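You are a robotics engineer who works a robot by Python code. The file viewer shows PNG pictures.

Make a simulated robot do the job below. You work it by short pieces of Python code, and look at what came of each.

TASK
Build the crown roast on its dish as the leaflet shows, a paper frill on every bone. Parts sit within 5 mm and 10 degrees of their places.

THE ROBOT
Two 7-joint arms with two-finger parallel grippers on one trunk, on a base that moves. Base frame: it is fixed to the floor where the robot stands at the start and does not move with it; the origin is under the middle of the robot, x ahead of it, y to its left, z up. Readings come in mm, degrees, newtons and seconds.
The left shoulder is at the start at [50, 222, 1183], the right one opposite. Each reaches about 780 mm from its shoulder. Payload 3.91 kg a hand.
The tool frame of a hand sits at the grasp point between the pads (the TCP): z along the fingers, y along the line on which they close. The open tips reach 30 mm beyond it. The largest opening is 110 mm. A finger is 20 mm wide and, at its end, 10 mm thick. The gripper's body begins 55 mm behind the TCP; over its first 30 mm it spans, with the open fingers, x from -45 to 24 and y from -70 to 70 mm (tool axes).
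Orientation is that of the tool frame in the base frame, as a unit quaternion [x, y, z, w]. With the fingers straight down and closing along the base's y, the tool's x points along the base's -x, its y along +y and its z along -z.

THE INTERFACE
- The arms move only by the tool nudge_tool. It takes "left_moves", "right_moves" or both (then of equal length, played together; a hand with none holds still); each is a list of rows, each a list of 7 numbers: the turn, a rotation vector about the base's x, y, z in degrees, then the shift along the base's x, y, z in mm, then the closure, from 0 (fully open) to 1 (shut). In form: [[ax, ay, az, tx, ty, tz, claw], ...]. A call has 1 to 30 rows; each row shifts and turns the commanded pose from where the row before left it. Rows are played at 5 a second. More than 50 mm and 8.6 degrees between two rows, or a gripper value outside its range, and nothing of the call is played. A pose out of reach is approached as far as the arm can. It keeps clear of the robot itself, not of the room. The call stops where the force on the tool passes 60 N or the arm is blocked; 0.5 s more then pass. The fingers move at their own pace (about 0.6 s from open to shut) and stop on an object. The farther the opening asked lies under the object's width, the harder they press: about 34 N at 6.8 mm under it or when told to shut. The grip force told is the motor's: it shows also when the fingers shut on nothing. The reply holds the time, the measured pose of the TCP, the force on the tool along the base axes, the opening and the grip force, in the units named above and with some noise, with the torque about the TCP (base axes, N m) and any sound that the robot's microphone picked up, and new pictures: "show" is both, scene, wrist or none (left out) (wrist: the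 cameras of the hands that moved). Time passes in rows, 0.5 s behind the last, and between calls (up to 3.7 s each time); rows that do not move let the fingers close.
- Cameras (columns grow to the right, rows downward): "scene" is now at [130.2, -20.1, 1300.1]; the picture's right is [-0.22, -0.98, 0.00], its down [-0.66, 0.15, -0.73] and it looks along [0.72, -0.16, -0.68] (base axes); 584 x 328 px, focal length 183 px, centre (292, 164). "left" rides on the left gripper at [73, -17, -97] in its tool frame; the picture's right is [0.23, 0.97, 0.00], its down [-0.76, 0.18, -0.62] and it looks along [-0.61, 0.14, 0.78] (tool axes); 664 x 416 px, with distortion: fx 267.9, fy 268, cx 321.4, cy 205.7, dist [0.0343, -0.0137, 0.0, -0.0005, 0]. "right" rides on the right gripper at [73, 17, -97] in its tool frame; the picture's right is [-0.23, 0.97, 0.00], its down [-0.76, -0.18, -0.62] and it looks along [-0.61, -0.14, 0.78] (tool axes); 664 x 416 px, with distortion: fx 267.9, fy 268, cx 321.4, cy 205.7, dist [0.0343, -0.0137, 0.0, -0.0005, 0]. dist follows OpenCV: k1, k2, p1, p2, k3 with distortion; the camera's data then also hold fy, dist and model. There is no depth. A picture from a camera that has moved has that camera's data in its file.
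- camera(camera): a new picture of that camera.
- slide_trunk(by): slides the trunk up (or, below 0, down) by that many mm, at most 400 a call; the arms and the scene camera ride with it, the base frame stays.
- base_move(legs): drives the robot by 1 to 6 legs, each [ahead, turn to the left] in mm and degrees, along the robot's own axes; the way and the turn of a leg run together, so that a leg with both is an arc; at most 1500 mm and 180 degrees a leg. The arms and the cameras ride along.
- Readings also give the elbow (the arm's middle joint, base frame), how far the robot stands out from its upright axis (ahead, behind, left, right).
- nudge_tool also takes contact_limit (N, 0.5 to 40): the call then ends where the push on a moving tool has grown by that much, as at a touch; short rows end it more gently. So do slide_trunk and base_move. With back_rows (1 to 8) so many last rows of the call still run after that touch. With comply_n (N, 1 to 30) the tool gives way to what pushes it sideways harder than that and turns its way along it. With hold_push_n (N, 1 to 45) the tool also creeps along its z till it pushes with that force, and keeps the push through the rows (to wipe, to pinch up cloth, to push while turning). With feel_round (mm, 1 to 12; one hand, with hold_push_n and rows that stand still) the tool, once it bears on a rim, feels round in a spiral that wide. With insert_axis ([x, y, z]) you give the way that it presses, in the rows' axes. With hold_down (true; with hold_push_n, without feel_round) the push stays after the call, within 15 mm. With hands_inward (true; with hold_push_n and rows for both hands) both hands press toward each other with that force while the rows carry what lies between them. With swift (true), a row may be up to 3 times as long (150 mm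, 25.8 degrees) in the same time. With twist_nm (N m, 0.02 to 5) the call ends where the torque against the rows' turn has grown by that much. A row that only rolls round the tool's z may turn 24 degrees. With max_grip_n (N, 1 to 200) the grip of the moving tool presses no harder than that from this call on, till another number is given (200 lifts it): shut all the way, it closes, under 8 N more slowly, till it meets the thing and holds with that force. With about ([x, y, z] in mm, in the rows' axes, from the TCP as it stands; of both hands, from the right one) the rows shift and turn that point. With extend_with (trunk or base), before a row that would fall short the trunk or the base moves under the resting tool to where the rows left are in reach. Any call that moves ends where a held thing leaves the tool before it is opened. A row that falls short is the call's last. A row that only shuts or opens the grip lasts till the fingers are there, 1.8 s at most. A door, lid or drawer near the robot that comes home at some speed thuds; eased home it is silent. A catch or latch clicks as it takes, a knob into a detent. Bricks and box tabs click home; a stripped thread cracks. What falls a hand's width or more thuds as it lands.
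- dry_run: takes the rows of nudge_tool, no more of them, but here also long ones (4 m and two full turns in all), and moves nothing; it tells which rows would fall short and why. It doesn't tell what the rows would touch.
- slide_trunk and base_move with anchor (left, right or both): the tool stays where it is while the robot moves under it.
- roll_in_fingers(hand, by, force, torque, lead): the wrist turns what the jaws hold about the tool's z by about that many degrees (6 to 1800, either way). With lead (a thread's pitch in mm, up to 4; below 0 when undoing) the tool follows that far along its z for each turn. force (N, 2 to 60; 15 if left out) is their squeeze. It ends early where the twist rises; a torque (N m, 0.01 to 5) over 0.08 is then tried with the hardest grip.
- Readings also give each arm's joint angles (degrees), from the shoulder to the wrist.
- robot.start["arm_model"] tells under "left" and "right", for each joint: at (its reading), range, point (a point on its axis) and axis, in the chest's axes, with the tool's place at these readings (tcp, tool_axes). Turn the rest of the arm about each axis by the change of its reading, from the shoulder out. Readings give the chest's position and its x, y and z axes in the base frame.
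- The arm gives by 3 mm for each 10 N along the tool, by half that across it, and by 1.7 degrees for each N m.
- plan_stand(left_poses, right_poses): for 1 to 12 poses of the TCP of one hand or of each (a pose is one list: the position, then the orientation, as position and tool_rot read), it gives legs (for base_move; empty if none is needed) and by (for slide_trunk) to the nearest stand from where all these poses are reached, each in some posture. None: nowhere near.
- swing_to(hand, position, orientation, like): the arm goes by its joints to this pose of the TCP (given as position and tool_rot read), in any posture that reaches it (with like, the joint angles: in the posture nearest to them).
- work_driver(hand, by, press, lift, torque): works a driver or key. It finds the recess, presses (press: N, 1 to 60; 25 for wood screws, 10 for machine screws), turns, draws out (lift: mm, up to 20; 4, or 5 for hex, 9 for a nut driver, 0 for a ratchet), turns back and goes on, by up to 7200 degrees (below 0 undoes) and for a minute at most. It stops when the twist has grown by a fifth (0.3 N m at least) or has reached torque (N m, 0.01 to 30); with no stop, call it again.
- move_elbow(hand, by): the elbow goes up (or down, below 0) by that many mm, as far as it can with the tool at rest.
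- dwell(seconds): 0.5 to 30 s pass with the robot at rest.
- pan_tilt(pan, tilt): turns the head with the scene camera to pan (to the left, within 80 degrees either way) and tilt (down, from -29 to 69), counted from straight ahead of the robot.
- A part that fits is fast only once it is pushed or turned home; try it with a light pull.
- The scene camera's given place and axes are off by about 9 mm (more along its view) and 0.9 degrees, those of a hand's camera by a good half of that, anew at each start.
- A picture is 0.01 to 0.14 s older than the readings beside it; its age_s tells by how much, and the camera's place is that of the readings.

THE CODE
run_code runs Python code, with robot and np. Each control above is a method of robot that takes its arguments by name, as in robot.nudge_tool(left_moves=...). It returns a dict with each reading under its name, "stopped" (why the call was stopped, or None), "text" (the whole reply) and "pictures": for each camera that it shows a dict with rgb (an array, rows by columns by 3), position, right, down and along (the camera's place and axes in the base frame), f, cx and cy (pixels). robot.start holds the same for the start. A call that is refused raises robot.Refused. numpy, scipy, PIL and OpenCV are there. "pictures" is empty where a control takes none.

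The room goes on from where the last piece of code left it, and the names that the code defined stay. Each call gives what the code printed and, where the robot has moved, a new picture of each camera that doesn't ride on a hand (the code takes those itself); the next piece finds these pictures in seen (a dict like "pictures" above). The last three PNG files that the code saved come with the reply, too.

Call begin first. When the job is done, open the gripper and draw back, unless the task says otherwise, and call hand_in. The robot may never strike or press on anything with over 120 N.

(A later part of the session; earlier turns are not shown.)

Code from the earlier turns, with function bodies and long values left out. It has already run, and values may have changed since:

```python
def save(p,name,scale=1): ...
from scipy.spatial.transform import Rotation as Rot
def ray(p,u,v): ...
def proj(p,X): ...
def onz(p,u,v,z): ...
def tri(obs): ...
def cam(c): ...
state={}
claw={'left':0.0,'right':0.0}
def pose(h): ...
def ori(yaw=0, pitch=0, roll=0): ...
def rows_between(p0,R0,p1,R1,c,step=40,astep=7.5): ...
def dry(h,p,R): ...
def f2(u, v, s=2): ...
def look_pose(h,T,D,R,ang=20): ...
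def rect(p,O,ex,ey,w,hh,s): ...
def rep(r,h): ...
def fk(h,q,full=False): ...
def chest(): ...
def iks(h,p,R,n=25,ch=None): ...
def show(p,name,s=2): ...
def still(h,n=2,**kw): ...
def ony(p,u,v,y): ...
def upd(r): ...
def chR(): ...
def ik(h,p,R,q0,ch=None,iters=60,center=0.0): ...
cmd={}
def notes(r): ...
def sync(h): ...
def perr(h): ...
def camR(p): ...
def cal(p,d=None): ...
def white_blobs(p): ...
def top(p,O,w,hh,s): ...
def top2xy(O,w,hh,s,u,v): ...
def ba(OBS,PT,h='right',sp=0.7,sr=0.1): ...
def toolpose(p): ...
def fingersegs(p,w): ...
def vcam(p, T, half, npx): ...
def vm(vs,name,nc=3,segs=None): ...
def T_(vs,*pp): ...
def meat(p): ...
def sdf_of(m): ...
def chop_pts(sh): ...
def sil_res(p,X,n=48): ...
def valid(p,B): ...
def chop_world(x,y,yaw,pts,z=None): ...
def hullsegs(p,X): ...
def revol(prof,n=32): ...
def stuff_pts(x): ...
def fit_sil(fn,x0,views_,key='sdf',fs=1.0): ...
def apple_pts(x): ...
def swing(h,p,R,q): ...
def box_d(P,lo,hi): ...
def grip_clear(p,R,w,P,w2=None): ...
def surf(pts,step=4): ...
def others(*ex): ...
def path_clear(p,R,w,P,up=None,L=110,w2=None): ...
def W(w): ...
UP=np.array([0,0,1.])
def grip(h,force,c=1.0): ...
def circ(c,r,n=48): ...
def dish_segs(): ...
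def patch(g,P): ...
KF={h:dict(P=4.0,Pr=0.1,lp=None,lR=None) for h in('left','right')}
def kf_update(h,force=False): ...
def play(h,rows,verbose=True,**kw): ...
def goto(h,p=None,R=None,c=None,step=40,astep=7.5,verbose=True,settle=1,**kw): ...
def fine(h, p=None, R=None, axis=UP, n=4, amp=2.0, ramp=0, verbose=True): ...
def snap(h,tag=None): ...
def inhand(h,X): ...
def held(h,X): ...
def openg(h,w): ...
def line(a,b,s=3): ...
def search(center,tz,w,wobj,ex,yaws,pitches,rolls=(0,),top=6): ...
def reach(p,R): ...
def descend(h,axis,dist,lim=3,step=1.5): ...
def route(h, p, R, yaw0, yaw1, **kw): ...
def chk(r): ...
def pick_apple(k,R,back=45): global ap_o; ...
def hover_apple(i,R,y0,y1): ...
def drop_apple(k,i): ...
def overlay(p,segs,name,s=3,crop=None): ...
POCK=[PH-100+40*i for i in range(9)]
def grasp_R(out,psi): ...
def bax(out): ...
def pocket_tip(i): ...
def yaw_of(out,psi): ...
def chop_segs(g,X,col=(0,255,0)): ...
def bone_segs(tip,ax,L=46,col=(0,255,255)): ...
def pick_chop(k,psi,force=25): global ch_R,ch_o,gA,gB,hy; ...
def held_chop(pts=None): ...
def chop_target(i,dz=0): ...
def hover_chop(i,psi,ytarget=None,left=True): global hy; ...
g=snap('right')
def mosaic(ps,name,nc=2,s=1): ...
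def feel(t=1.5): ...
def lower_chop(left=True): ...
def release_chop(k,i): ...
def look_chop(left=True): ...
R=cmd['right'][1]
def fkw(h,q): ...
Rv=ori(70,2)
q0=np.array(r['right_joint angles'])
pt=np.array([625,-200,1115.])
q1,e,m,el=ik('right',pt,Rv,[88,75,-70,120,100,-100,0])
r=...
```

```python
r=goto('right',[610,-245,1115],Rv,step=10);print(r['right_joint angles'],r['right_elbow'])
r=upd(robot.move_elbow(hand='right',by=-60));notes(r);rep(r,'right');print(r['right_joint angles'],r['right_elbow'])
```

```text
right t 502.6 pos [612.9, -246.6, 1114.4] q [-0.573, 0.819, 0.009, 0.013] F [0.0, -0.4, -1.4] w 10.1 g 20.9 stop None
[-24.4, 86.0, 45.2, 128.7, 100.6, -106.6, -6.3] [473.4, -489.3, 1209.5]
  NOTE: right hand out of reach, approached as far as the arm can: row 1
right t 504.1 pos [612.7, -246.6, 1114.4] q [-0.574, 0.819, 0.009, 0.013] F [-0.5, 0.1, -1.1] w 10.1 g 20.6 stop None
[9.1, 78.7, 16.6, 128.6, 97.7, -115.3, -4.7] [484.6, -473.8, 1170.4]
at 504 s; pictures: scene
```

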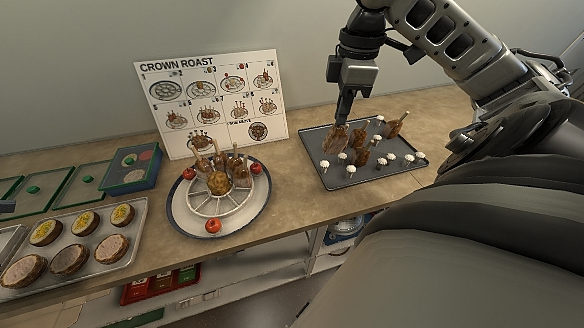

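```python
cmd['right']=(np.array([611.5,-246,1114.6]),Rv);KF['right'].update(P=1.0,Pr=0.05,lp=None,lR=None)
r=chk(goto('right',[680,-120,1118],Rv,step=15));print(r['right_joint angles'],r['right_elbow'])
r=chk(goto('right',[700,20,1118],ori(70,-5),step=20));print(r['right_joint angles'],r['right_elbow'])
hy=70
g=snap('right');overlay(g,chop_segs(g,held_chop()),'A.png',3,(230,130,470,370));
```

```text
right t 506.4 pos [676.4, -118.4, 1118.0] q [-0.574, 0.819, 0.008, 0.012] F [0.6, -0.5, -1.4] w 10.1 g 20.4 stop None
[-32.1, 131.0, 31.6, 111.2, 120.2, -70.1, -5.9] [535.7, -367.0, 1389.5]
  NOTE: right hand out of reach, approached as far as the arm can: row 8 (row 8: joint 1, 2 at its end (1 is at the shoulder); short by 11.0 mm and 1.0 degrees)
right t 508.5 pos [700.5, 7.9, 1116.8] q [-0.572, 0.819, -0.021, -0.03] F [0.9, -0.7, -1.1] w 10.1 g 21.0 stop None
Traceback (most recent call last):
  File "code65", line 4, in <module>
    r=chk(goto('right',[700,20,1118],ori(70,-5),step=20));print(r['right_joint angles'],r['right_elbow'])
  File "code43", line 22, in chk
    if r['bad']: raise RuntimeError('move fell short or was stopped')
                 ^^^^^^^^^^^^^^^^^^^^^^^^^^^^^^^^^^^^^^^^^^^^^^^^^^^^
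RuntimeError: move fell short or was stopped
at 508 s; pictures: scene
```

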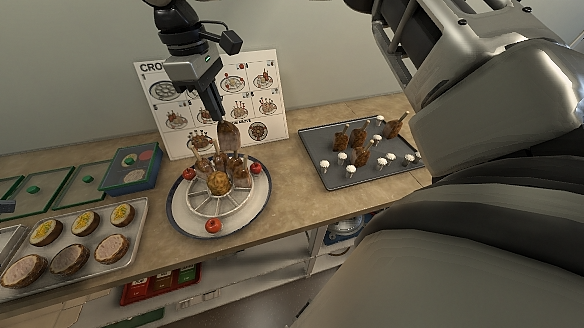

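```python
def J(r): print(r['right_joint angles'],r['right_elbow'],r['right_position'])
r=goto('right',[680,-100,1120],Rv,step=20,verbose=False);J(r)
Rw=ori(70,12)
r=goto('right',[620,-190,1110],Rw,step=20,verbose=False);J(r)
r=goto('right',[600,-200,1050],Rw,step=15,verbose=False);J(r)
for i in range(2):
    r=upd(robot.move_elbow(hand='right',by=-70));notes(r);J(r)
```

```text
[-50.1, 124.6, 56.7, 108.6, 110.8, -82.8, 1.4] [567.8, -370.5, 1330.7] [678.8, -98.6, 1118.7]
[-38.0, 91.6, 54.3, 130.1, 102.1, -89.9, -1.8] [484.0, -480.7, 1237.0] [620.0, -189.9, 1110.0]
[-41.9, 82.6, 48.3, 136.8, 91.2, -86.3, -2.7] [458.1, -493.5, 1195.9] [600.1, -201.5, 1049.6]
[-8.4, 71.6, 21.3, 136.8, 86.5, -99.6, -2.9] [461.5, -479.9, 1130.8] [600.2, -201.4, 1050.0]
[3.0, 57.1, 17.5, 136.8, 80.3, -115.1, -4.9] [467.9, -440.9, 1067.5] [600.1, -201.2, 1049.7]
at 516 s; pictures: scene
```

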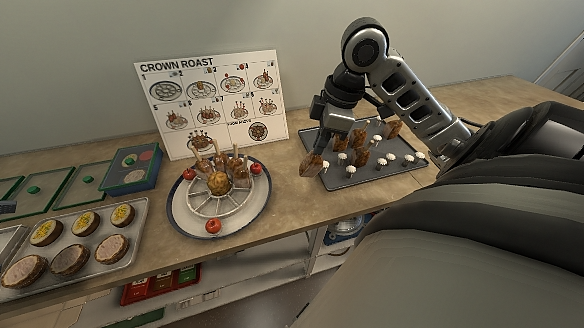

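```python
for p in([630,-190,1050],[660,-180,1050],[700,-165,1050],[740,-150,1050],[770,-140,1050]):
    r=chk(goto('right',p,Rw,step=10,verbose=False));J(r)
    if r['right_joint angles'][1]>80:
        r=upd(robot.move_elbow(hand='right',by=-70));notes(r);J(r)
```

```text
[9.3, 66.1, 6.2, 130.0, 82.1, -105.1, -5.4] [485.6, -453.0, 1111.6] [631.6, -192.1, 1050.2]
[22.5, 70.2, -9.6, 123.6, 83.1, -99.6, -6.4] [507.3, -450.6, 1134.6] [660.4, -181.4, 1051.2]
[36.6, 63.6, -21.1, 113.8, 78.9, -102.7, -9.7] [536.8, -420.0, 1120.0] [699.5, -164.4, 1050.6]
[46.1, 58.6, -28.8, 103.5, 75.7, -103.2, -14.0] [557.5, -390.6, 1122.3] [739.8, -148.3, 1051.2]
[50.6, 54.2, -31.4, 95.7, 72.4, -103.8, -17.9] [572.7, -369.3, 1119.4] [767.9, -139.1, 1049.3]
at 523 s; pictures: scene
```

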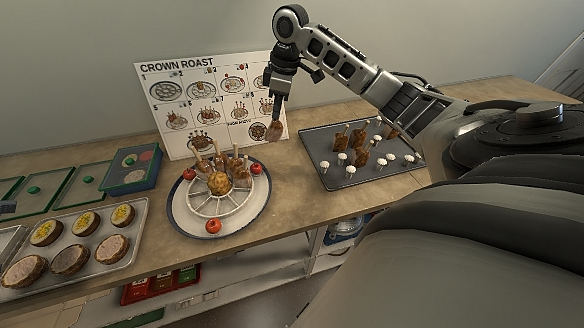

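```python
r=upd(robot.move_elbow(hand='right',by=90));notes(r);J(r)
r=chk(goto('right',[750,-100,1120],Rv,step=15,verbose=False));J(r)
r=chk(goto('right',[710,30,1120],ori(70,-5),step=20,verbose=False));J(r)
hy=70
hover_chop(4,180)
```

```text
[79.9, 65.6, -74.3, 95.7, 89.4, -85.2, -14.9] [575.2, -400.6, 1200.9] [767.6, -139.1, 1049.1]
[93.0, 53.9, -76.8, 91.4, 92.2, -103.4, -6.5] [607.6, -346.8, 1233.5] [748.1, -99.5, 1121.5]
[98.8, 29.5, -86.9, 79.3, 96.6, -103.7, 6.0] [628.4, -222.8, 1260.8] [711.2, 30.9, 1118.5]
[98.5, -1.6, -89.3, 39.6, 94.3, -111.0, -2.6]
fine: est-target [-0.07, 0.08, 0.1] sd 0.22 read-est [-1.   0.3  0.5] [-0.1  0.1 -0.1]
at 538 s; pictures: scene, B.png, C.png
```

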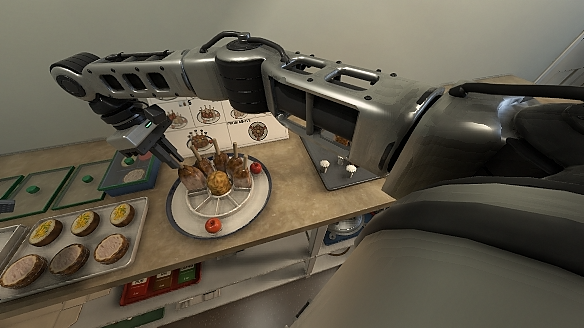

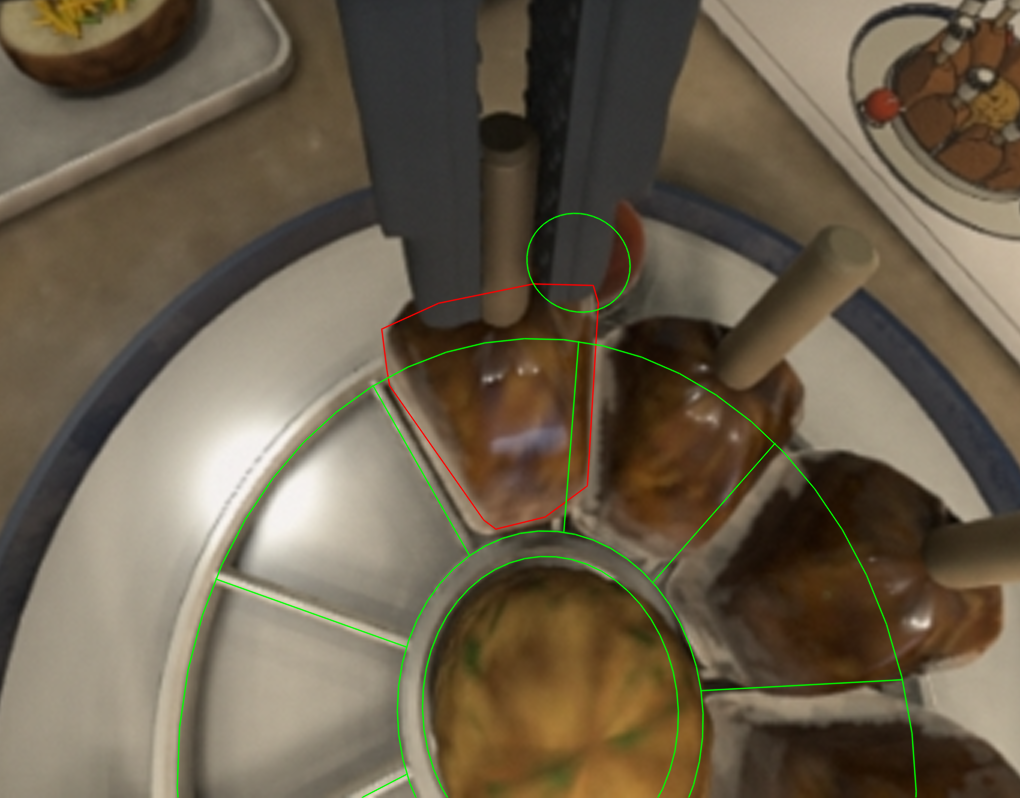

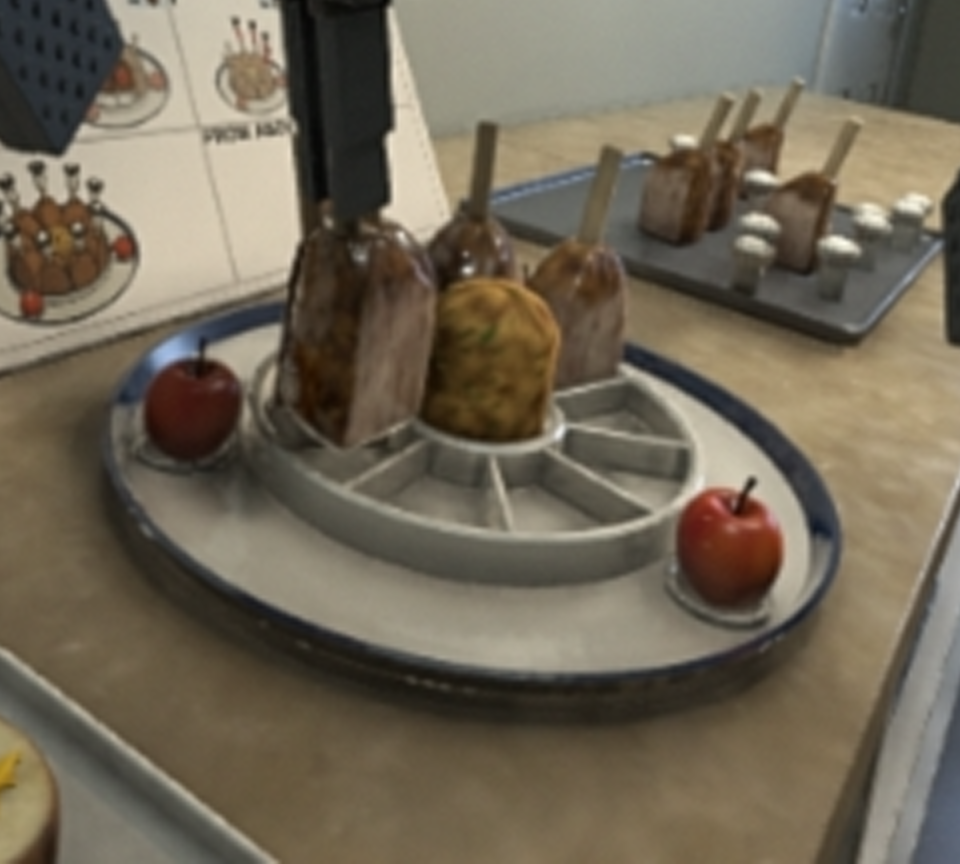

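```python
def rt(i): a=np.radians(POCK[i]);return np.array([np.cos(a),np.sin(a),0]),np.array([-np.sin(a),np.cos(a),0])
u,t=rt(4)
goto('right',cmd['right'][0]-0.7*t+0.4*u,verbose=False)
print(lower_chop())
```

```text
NOTE: stopped in row 18 (right hand): the force on the tool changed by as much as was asked; the commanded pose now lies on the row's line, as far along as the tool got
  touched after 23.3 of 26 side dev [-0.6 -0.6  0. ] F [0.4, -0.1, -0.9] T [-0.01, 0.01, 0.02]
sole z 867.8
mean F [0.7, -0.3, -0.1] T [0.0, -0.01, 0.03]
True
at 544 s; pictures: scene, B.png, C.png
```

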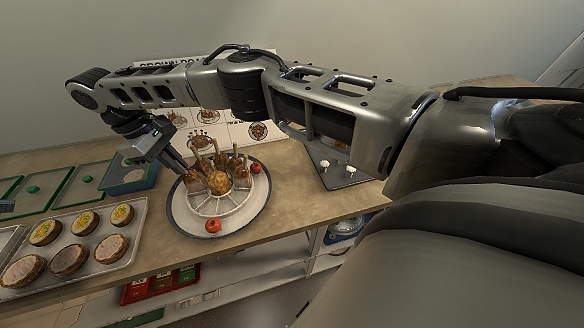

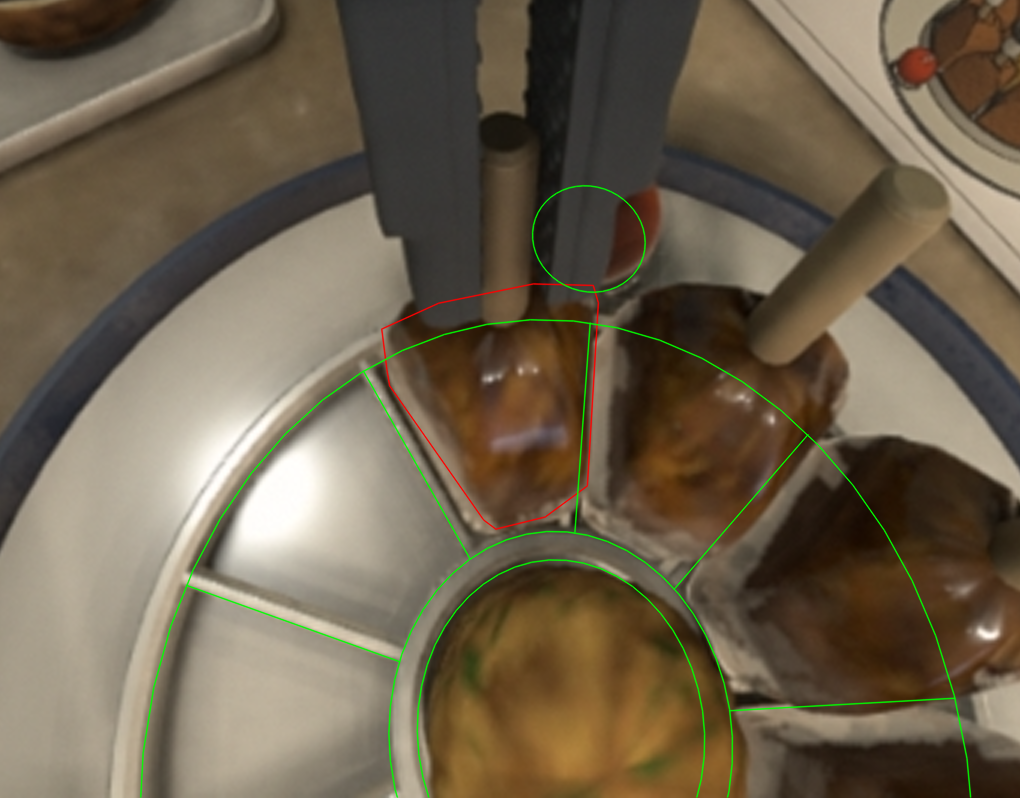

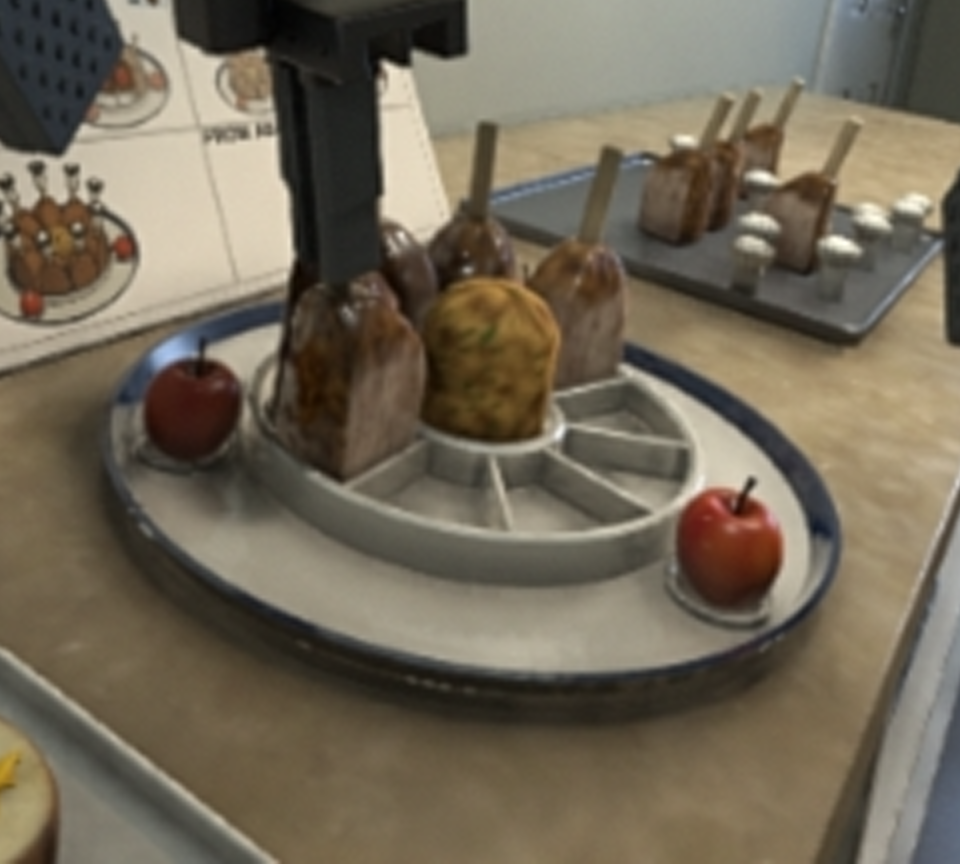

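```python
def level(h='right'):
    dz=state['chest position'][2]-state[h+'_elbow'][2];q=state[h+'_joint angles']
    if abs(dz)>8 and q[1]>70:
        r=upd(robot.move_elbow(hand=h,by=float(dz)));notes(r);KF[h]['P']+=0.1;print('levelled',q[:3],'->',r[h+'_joint angles'])
def route(h,p,R,yaw0,yaw1,**kw):
    p0,R0=cmd[h];dy=yaw1-yaw0
    Rz=Rot.from_euler('z',dy,degrees=True);rest=(Rz.inv()*R*R0.inv()).as_rotvec()
    n=max(1,int(np.ceil(max(np.linalg.norm(np.array(p)-p0)/kw.get('step',35),(abs(dy)+np.degrees(np.linalg.norm(rest)))/kw.get('astep',7.5)))))
    Rs=[Rot.from_euler('z',dy*i/n,degrees=True)*Rot.from_rotvec(rest*i/n)*R0 for i in range(n+1)]
    rows=[[*(Rs[i+1]*Rs[i].inv()).as_rotvec(degrees=True),*((np.array(p)-p0)/n),claw[h]] for i in range(n)]+[[0,0,0,0,0,0,claw[h]]]
    level(h)
    t=robot.dry_run(**{h+'_moves':[list(map(float,w)) for w in rows[:30]]})['text']
    if 'every row is in reach' not in t: raise RuntimeError('dry run: '+t)
    r=play(h,rows,kw.get('verbose',True))
    if r[h+'_joint angles'][0]<25: raise RuntimeError('shoulder posture %s'%r[h+'_joint angles'])
    return r
release_chop('b9',4)
pick_chop('b5',180);hover_chop(5,180)
```

```text
clear 35.49921053658414
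fine: est-target [0.22, -0.09, 0.07] sd 0.25 read-est [ 1.2  0.4 -0. ] [-0.1 -0.2 -0.1]
  no touch in 45 F [0.4, -0.6, 0.1] T [0.03, 0.02, -0.03]
right t 558.8 pos [716.8, -346.5, 978.1] q [0.992, -0.032, 0.123, 0.005] F [-0.1, 0.1, -0.7] w 10.3 g 20.7 stop None
lifted F [0.3, -0.1, -1.4] w 10.3
[104.1, 4.7, -95.6, 68.5, 99.6, -104.0, -21.4]
fine: est-target [0.09, 0.14, -0.09] sd 0.23 read-est [-0.1  0.3 -0.3] [-0.2  0.1  0. ]
at 573 s; pictures: scene, A.png, B.png, C.png
```

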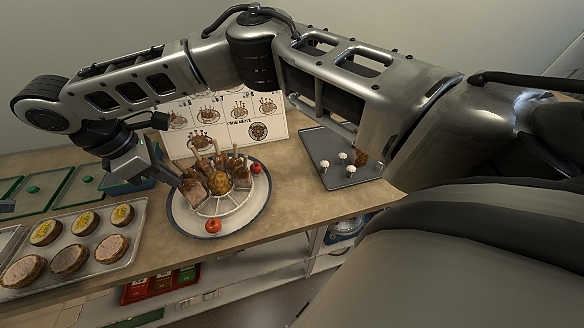

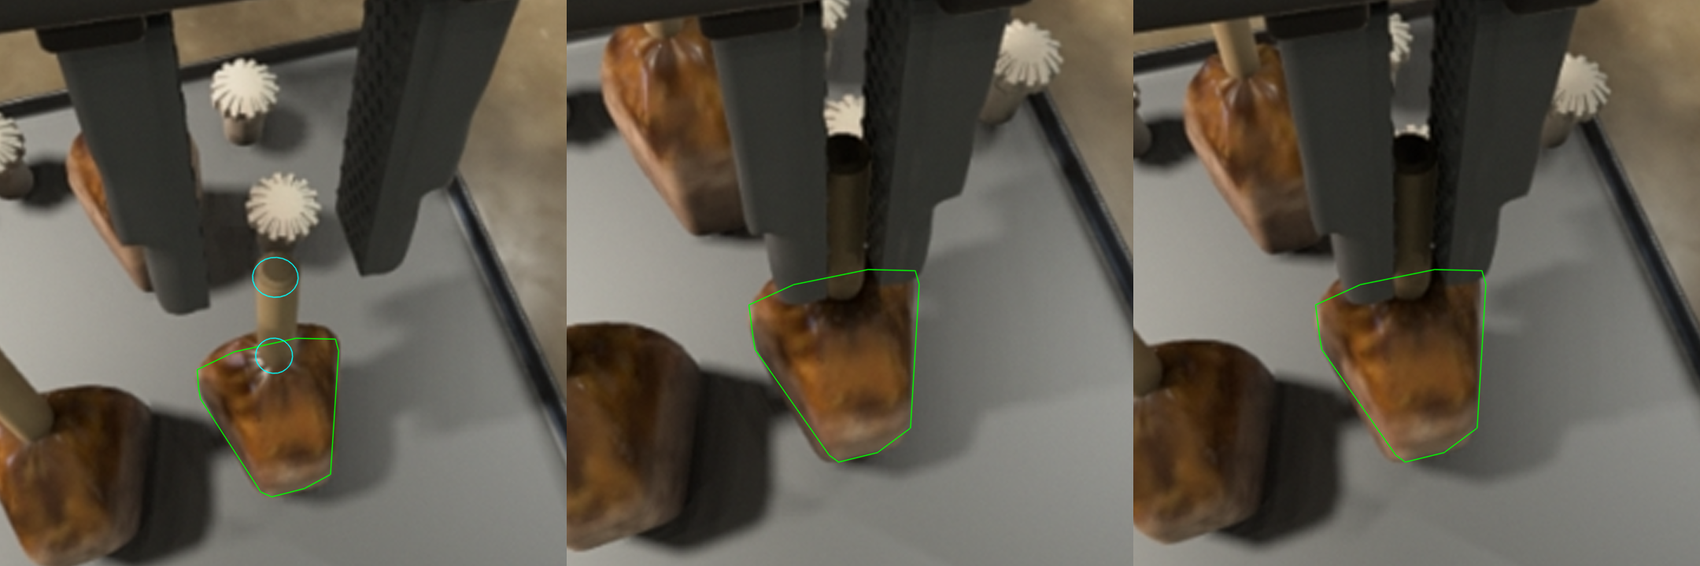

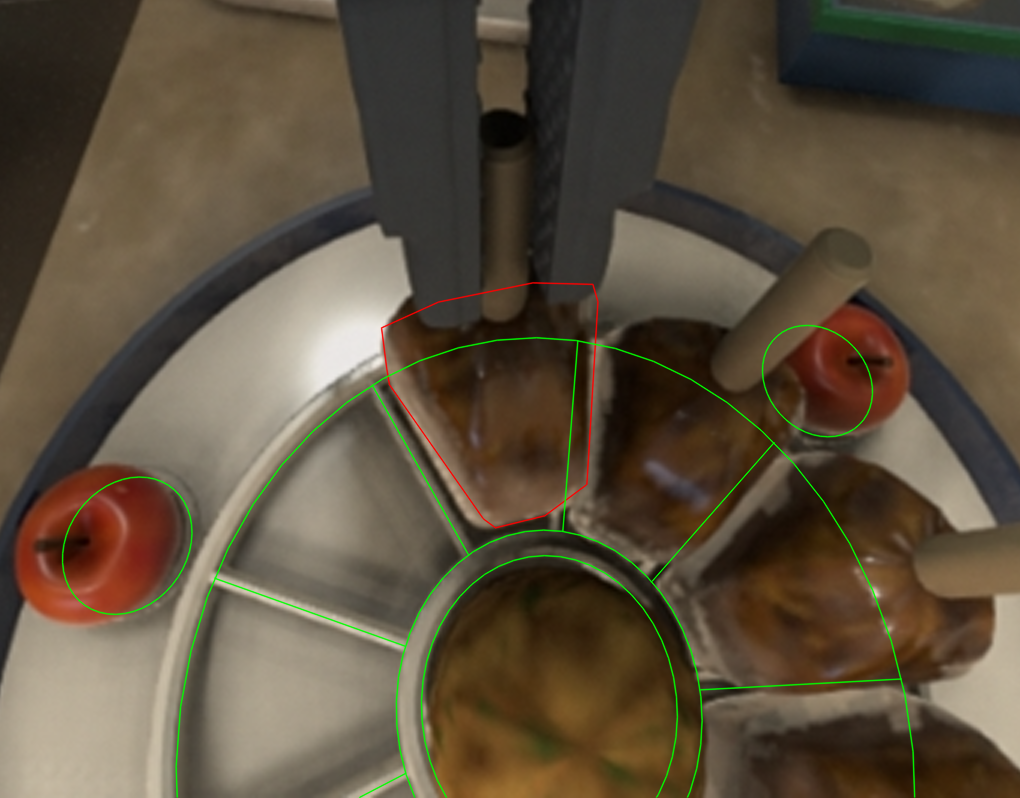

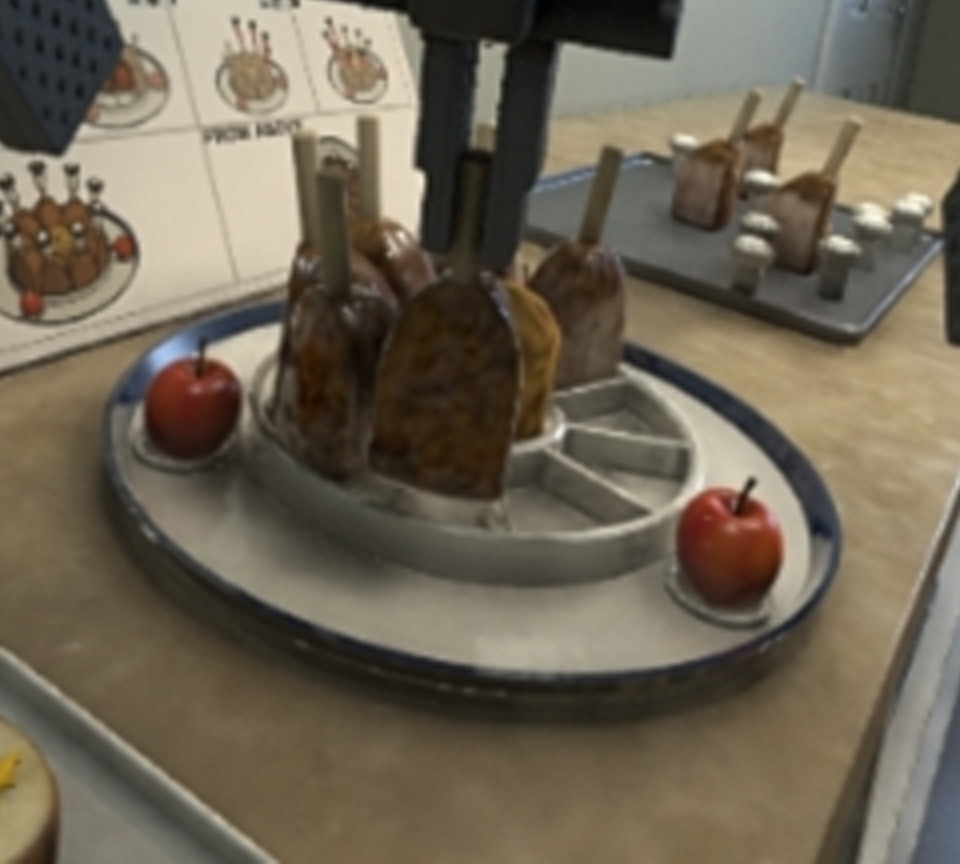

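```python
u,t=rt(5)
goto('right',cmd['right'][0]-0.5*t-0.3*u,verbose=False)
def lower_chop(left=True):
    r=descend('right',-UP,26,lim=2.5,step=1.5);z=held('right',ch_o)[2];print('sole z',round(z,1));feel(1.0)
    look_chop(left);return bool(r['stopped']) and abs(z-869.3)<2.7
assert lower_chop()
release_chop('b5',5)
pick_chop('b6',0);hover_chop(6,0);print(lower_chop())
```

```text
NOTE: stopped in row 18 (right hand): the force on the tool changed by as much as was asked; the commanded pose now lies on the row's line, as far along as the tool got
  touched after 21.7 of 26 side dev [0.8 0.3 0. ] F [0.1, -0.2, 0.0] T [0.0, 0.0, 0.02]
sole z 869.2
mean F [-0.7, 1.1, 0.8] T [-0.02, -0.02, -0.03]
clear 48.93533763539044
fine: est-target [0.18, -0.03, -0.11] sd 0.25 read-est [ 0.3  0.4 -0.1] [-0.   0.3  0.1]
  no touch in 45 F [0.1, 0.1, -0.1] T [0.02, 0.0, 0.01]
right t 595.3 pos [718.3, -417.7, 977.9] q [-0.01, 0.993, 0.002, 0.121] F [0.5, -0.1, 0.3] w 9.9 g 20.5 stop None
lifted F [0.0, -0.4, -2.1] w 9.9
[103.5, 14.6, -91.0, 95.4, 93.6, -101.1, 135.8]
fine: est-target [-0.12, 0.15, -0.09] sd 0.23 read-est [-0.8  1.3 -0.6] [-0.4 -0.2 -0.1]
  NOTE: stopped in row 18 (right hand): the force on the tool changed by as much as was asked; the commanded pose now lies on the row's line, as far along as the tool got
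  touched after 22.9 of 26 side dev [-0.4  0.4  0. ] F [-1.2, 0.1, -0.4] T [0.0, -0.02, 0.01]
sole z 868.0
mean F [0.5, -0.2, 0.7] T [0.07, 0.02, 0.01]
True
at 616 s; pictures: scene, A.png, B.png, C.png
```

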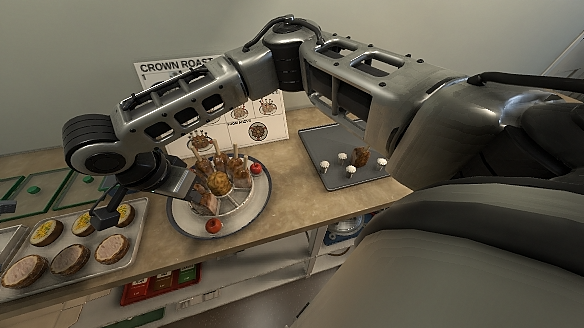

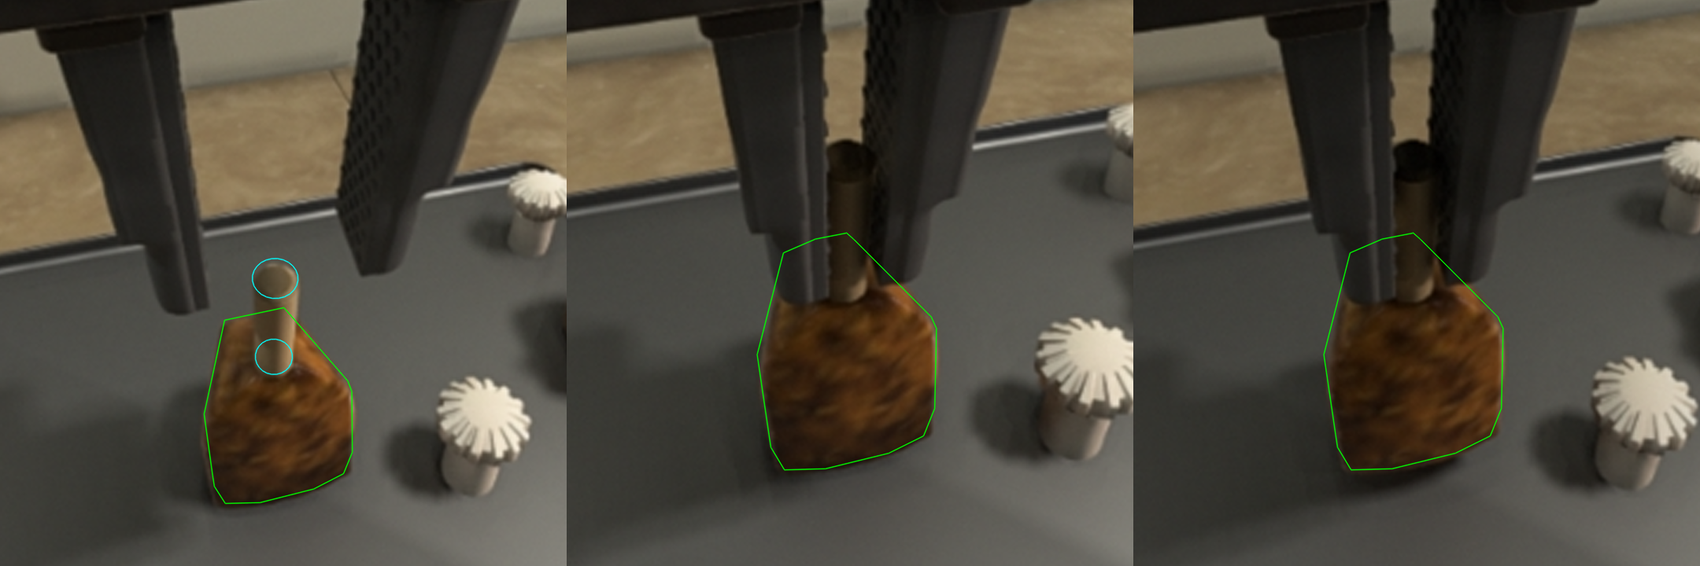

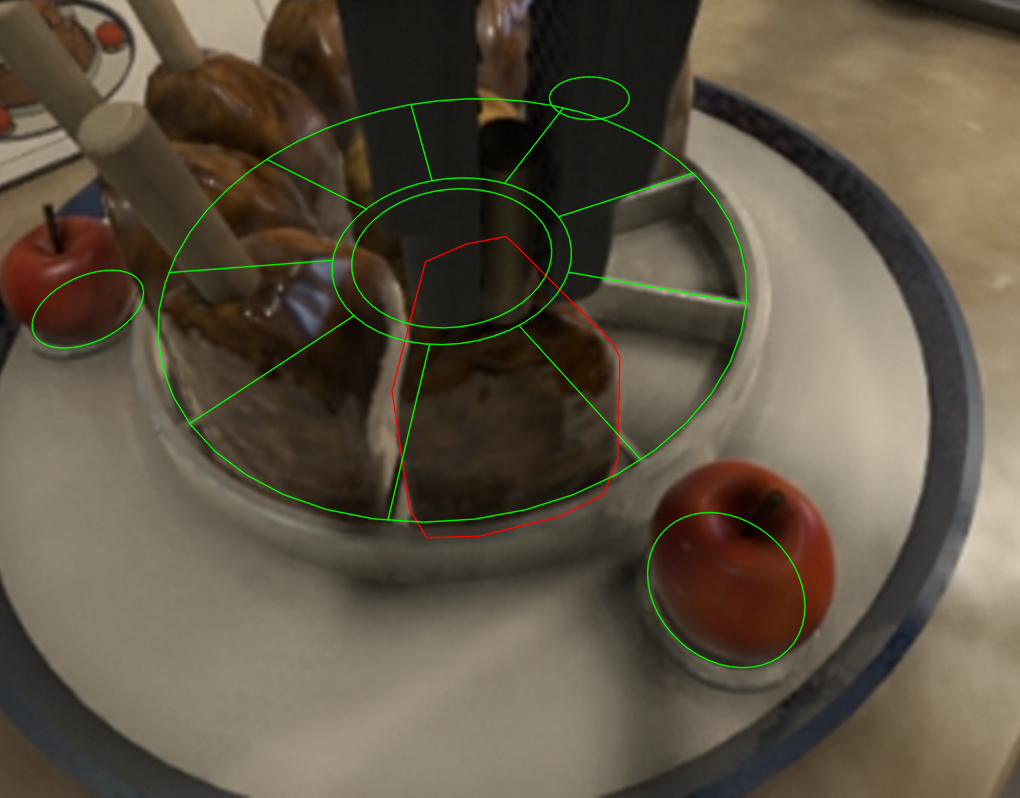

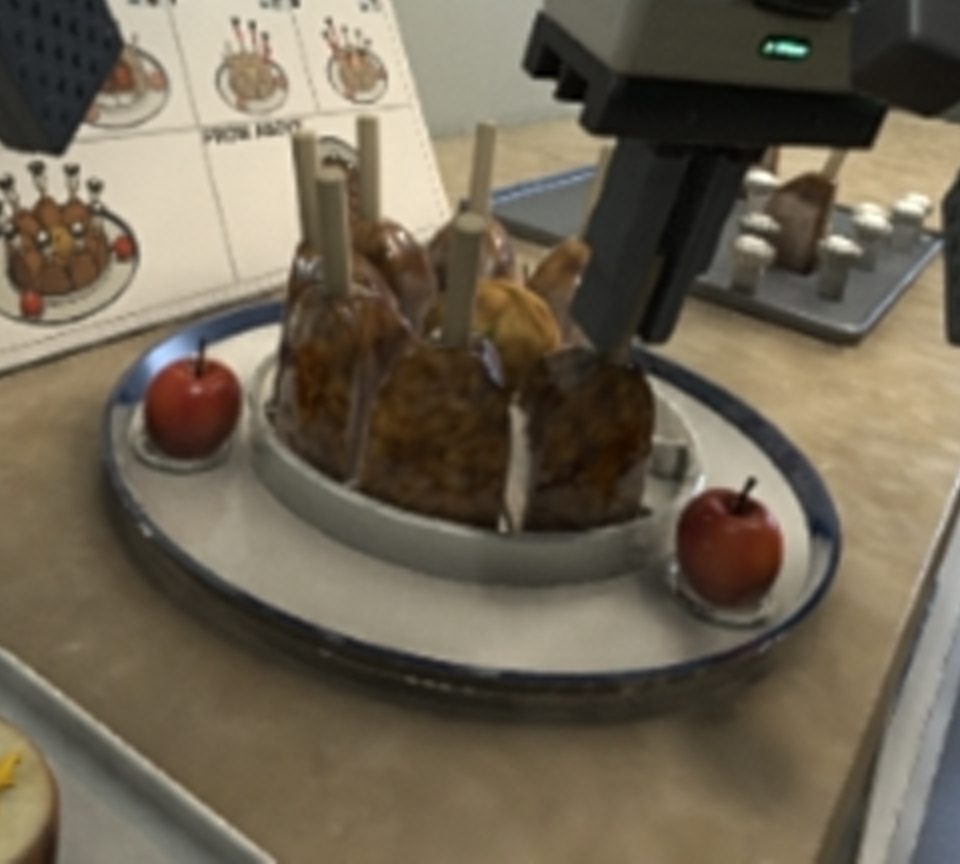

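```python
def hover_chop(i,psi,via=None,left=True):
    global hy
    chk(goto('right',cmd['right'][0]*[1,1,0]+[0,0,1115],step=20,verbose=False))
    p,R=chop_target(i,22);y=yaw_of(POCK[i],psi)
    if via is not None: chk(route('right',[*via,1115],cmd['right'][1],hy,hy,step=30,verbose=False))
    chk(route('right',[*p[:2],1115],R,hy,y,step=30,astep=6,verbose=False));hy=y
    print(state['right_joint angles'])
    fine('right',p+[0,0,80],R,n=1,verbose=False)
    chk(goto('right',p+[0,0,12],R,step=12,verbose=False,contact_limit=3))
    fine('right',p,R,n=3,amp=3)
    look_chop(left)
release_chop('b6',6)
chk(route('right',[690,-150,1075],ori(0,8),hy,0,verbose=False));hy=0
pick_chop('b7',0);hover_chop(7,0,via=[690,-150]);print(lower_chop())
```

```text
clear 45.75848789726519
levelled [96.9, 70.5, -91.0] -> [92.9, 70.3, -86.7, 117.6, 85.9, -92.6, 72.4]
fine: est-target [0.0, 0.0, 0.0] sd 0.26 read-est [0.3 0.8 0.2] [-0.2  0.1  0.1]
  no touch in 45 F [0.1, -0.1, -0.3] T [0.0, 0.02, -0.01]
right t 632.9 pos [628.5, -376.0, 978.6] q [-0.005, 0.993, 0.002, 0.122] F [-0.5, -0.4, -0.1] w 10.3 g 19.8 stop None
lifted F [-0.4, 0.1, -2.1] w 10.3
levelled [88.1, 117.7, -71.8] -> [91.2, 117.1, -73.0, 125.3, 92.6, -93.2, 33.3]
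[97.0, 30.4, -81.5, 117.6, 87.2, -100.7, 102.0]
fine: est-target [0.0, 0.0, 0.0] sd 0.23 read-est [-0.1  0.   1.2] [0.2 0.1 0.2]
  NOTE: stopped in row 17 (right hand): the force on the tool changed by as much as was asked; the commanded pose now lies on the row's line, as far along as the tool got
  touched after 21.7 of 26 side dev [0.7 1.5 0. ] F [-0.3, -1.2, 0.3] T [-0.01, 0.01, 0.01]
sole z 869.3
mean F [0.2, -0.4, -0.2] T [-0.01, 0.04, -0.02]
True
at 654 s; pictures: scene, A.png, B.png, C.png
```

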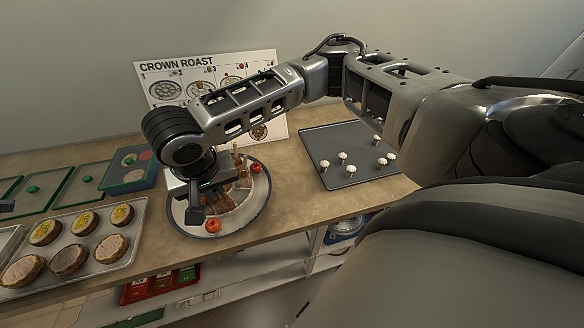

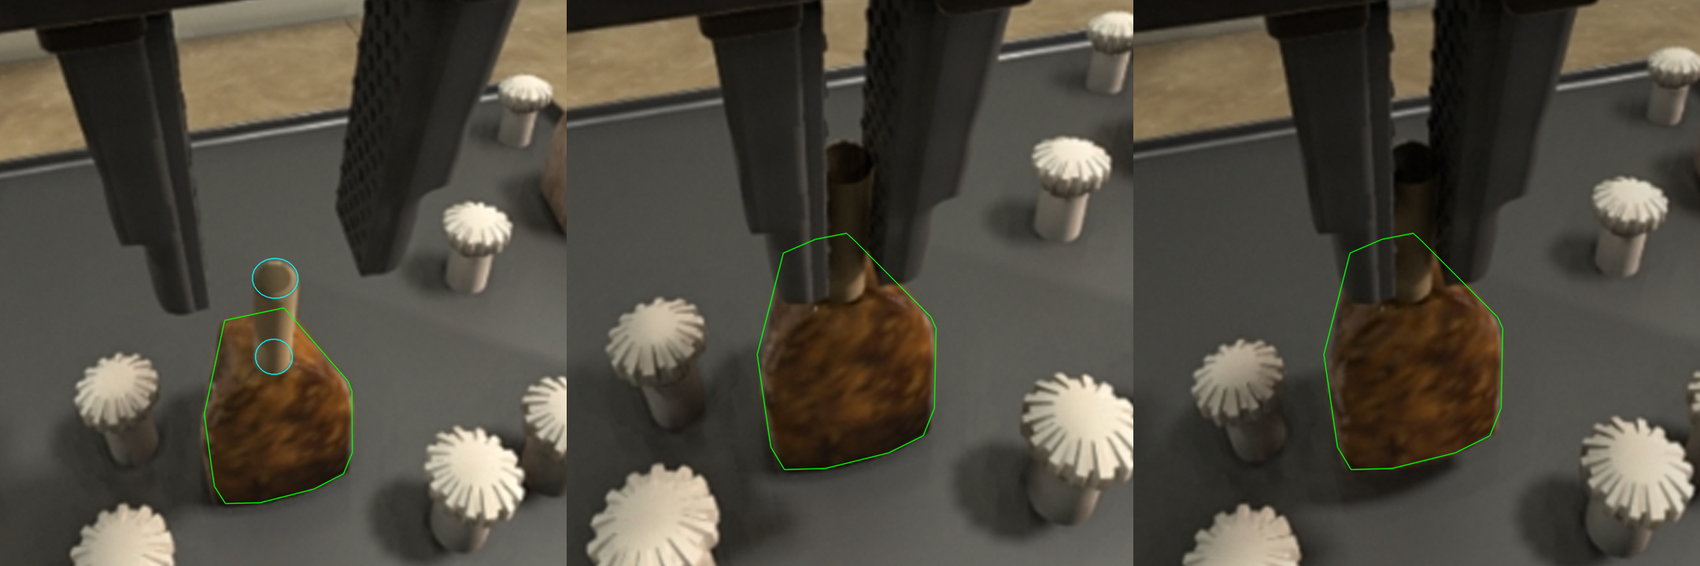

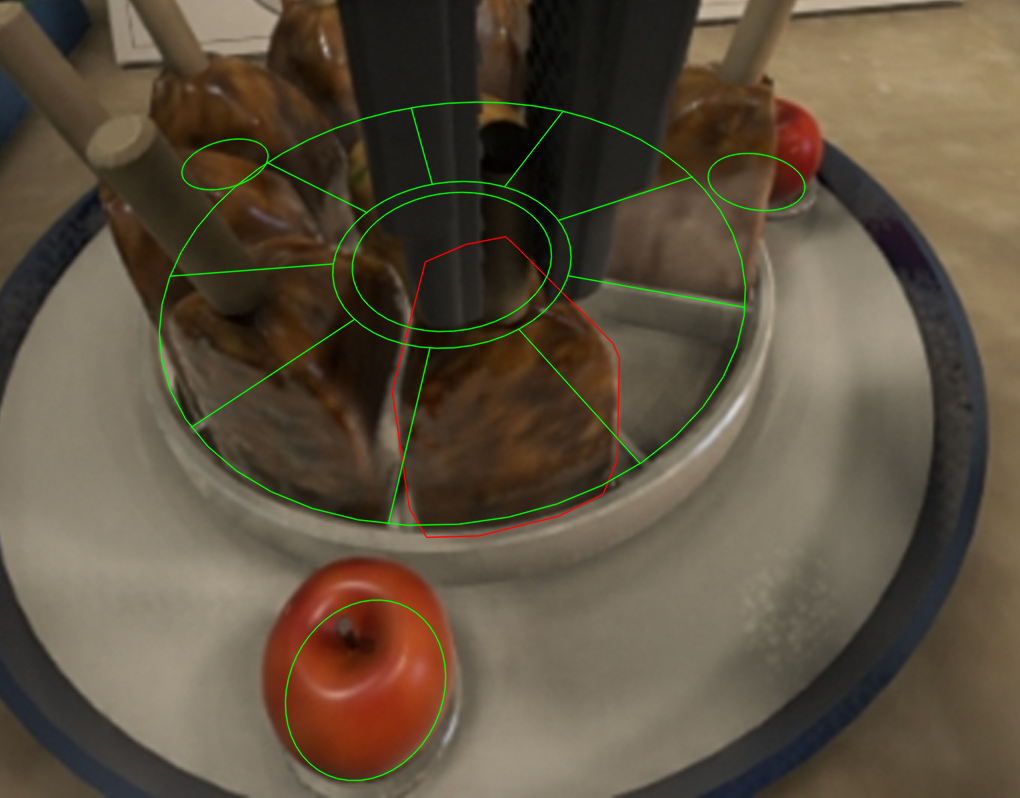

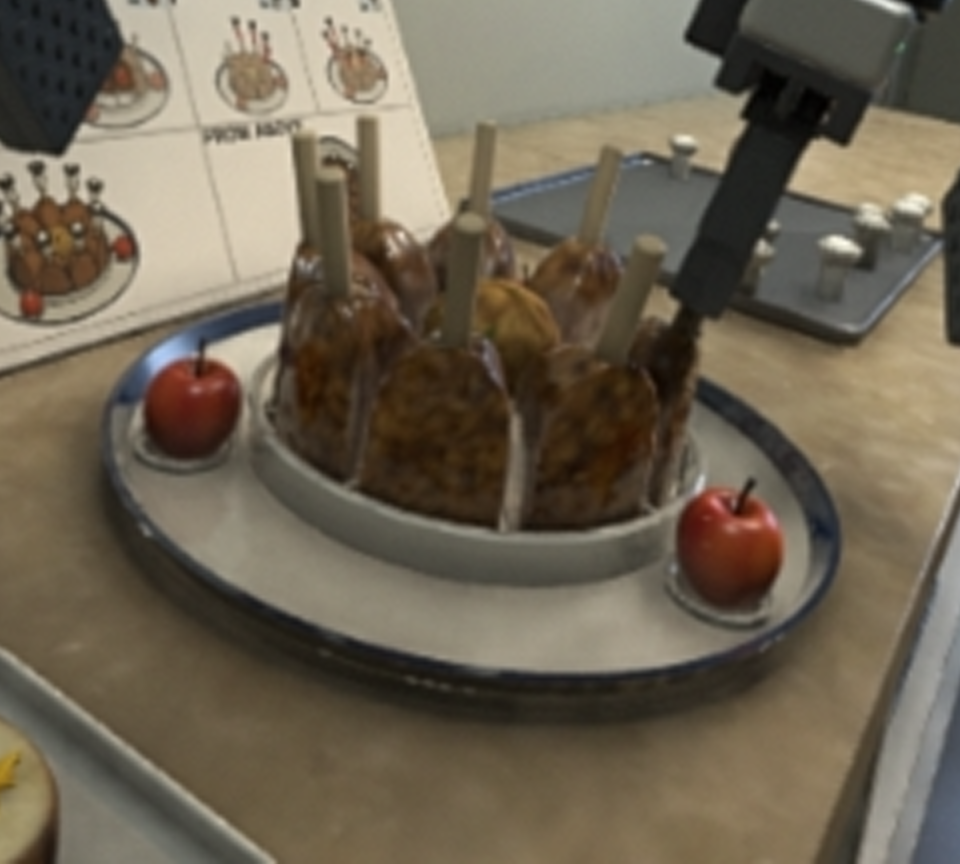

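```python
release_chop('b7',7)
chk(route('right',[700,-150,1075],ori(5,8),hy,5,verbose=False));hy=5
pick_chop('b8',0);hover_chop(8,0,via=[700,-180]);print(lower_chop())
```

```text
clear 64.6270861412695
fine: est-target [0.03, 0.04, -0.12] sd 0.25 read-est [ 0.1  0.4 -0.9] [-0.2  0.1 -0.1]
  no touch in 45 F [0.4, -0.1, 0.1] T [0.02, -0.02, -0.02]
right t 671.0 pos [721.7, -572.1, 979.5] q [-0.052, 0.991, 0.004, 0.121] F [0.3, -0.2, -0.5] w 10.2 g 20.0 stop None
lifted F [0.7, -0.2, -0.1] w 10.2
levelled [84.6, 106.0, -70.0] -> [89.1, 105.3, -71.4, 71.3, 87.8, -93.4, -14.6]
[83.7, 46.7, -67.9, 123.2, 84.8, -98.1, 50.3]
fine: est-target [0.0, 0.0, 0.0] sd 0.23 read-est [-0.  -1.4  0.6] [ 0.1  0.  -0.2]
  NOTE: stopped in row 15 (right hand): the force on the tool changed by as much as was asked; the commanded pose now lies on the row's line, as far along as the tool got
  touched after 18.6 of 26 side dev [1.1 0.1 0. ] F [0.0, -0.9, -1.7] T [-0.04, 0.04, 0.04]
sole z 872.4
mean F [-0.8, 0.0, -1.7] T [-0.06, 0.03, 0.0]
False
at 694 s; pictures: scene, A.png, B.png, C.png
```

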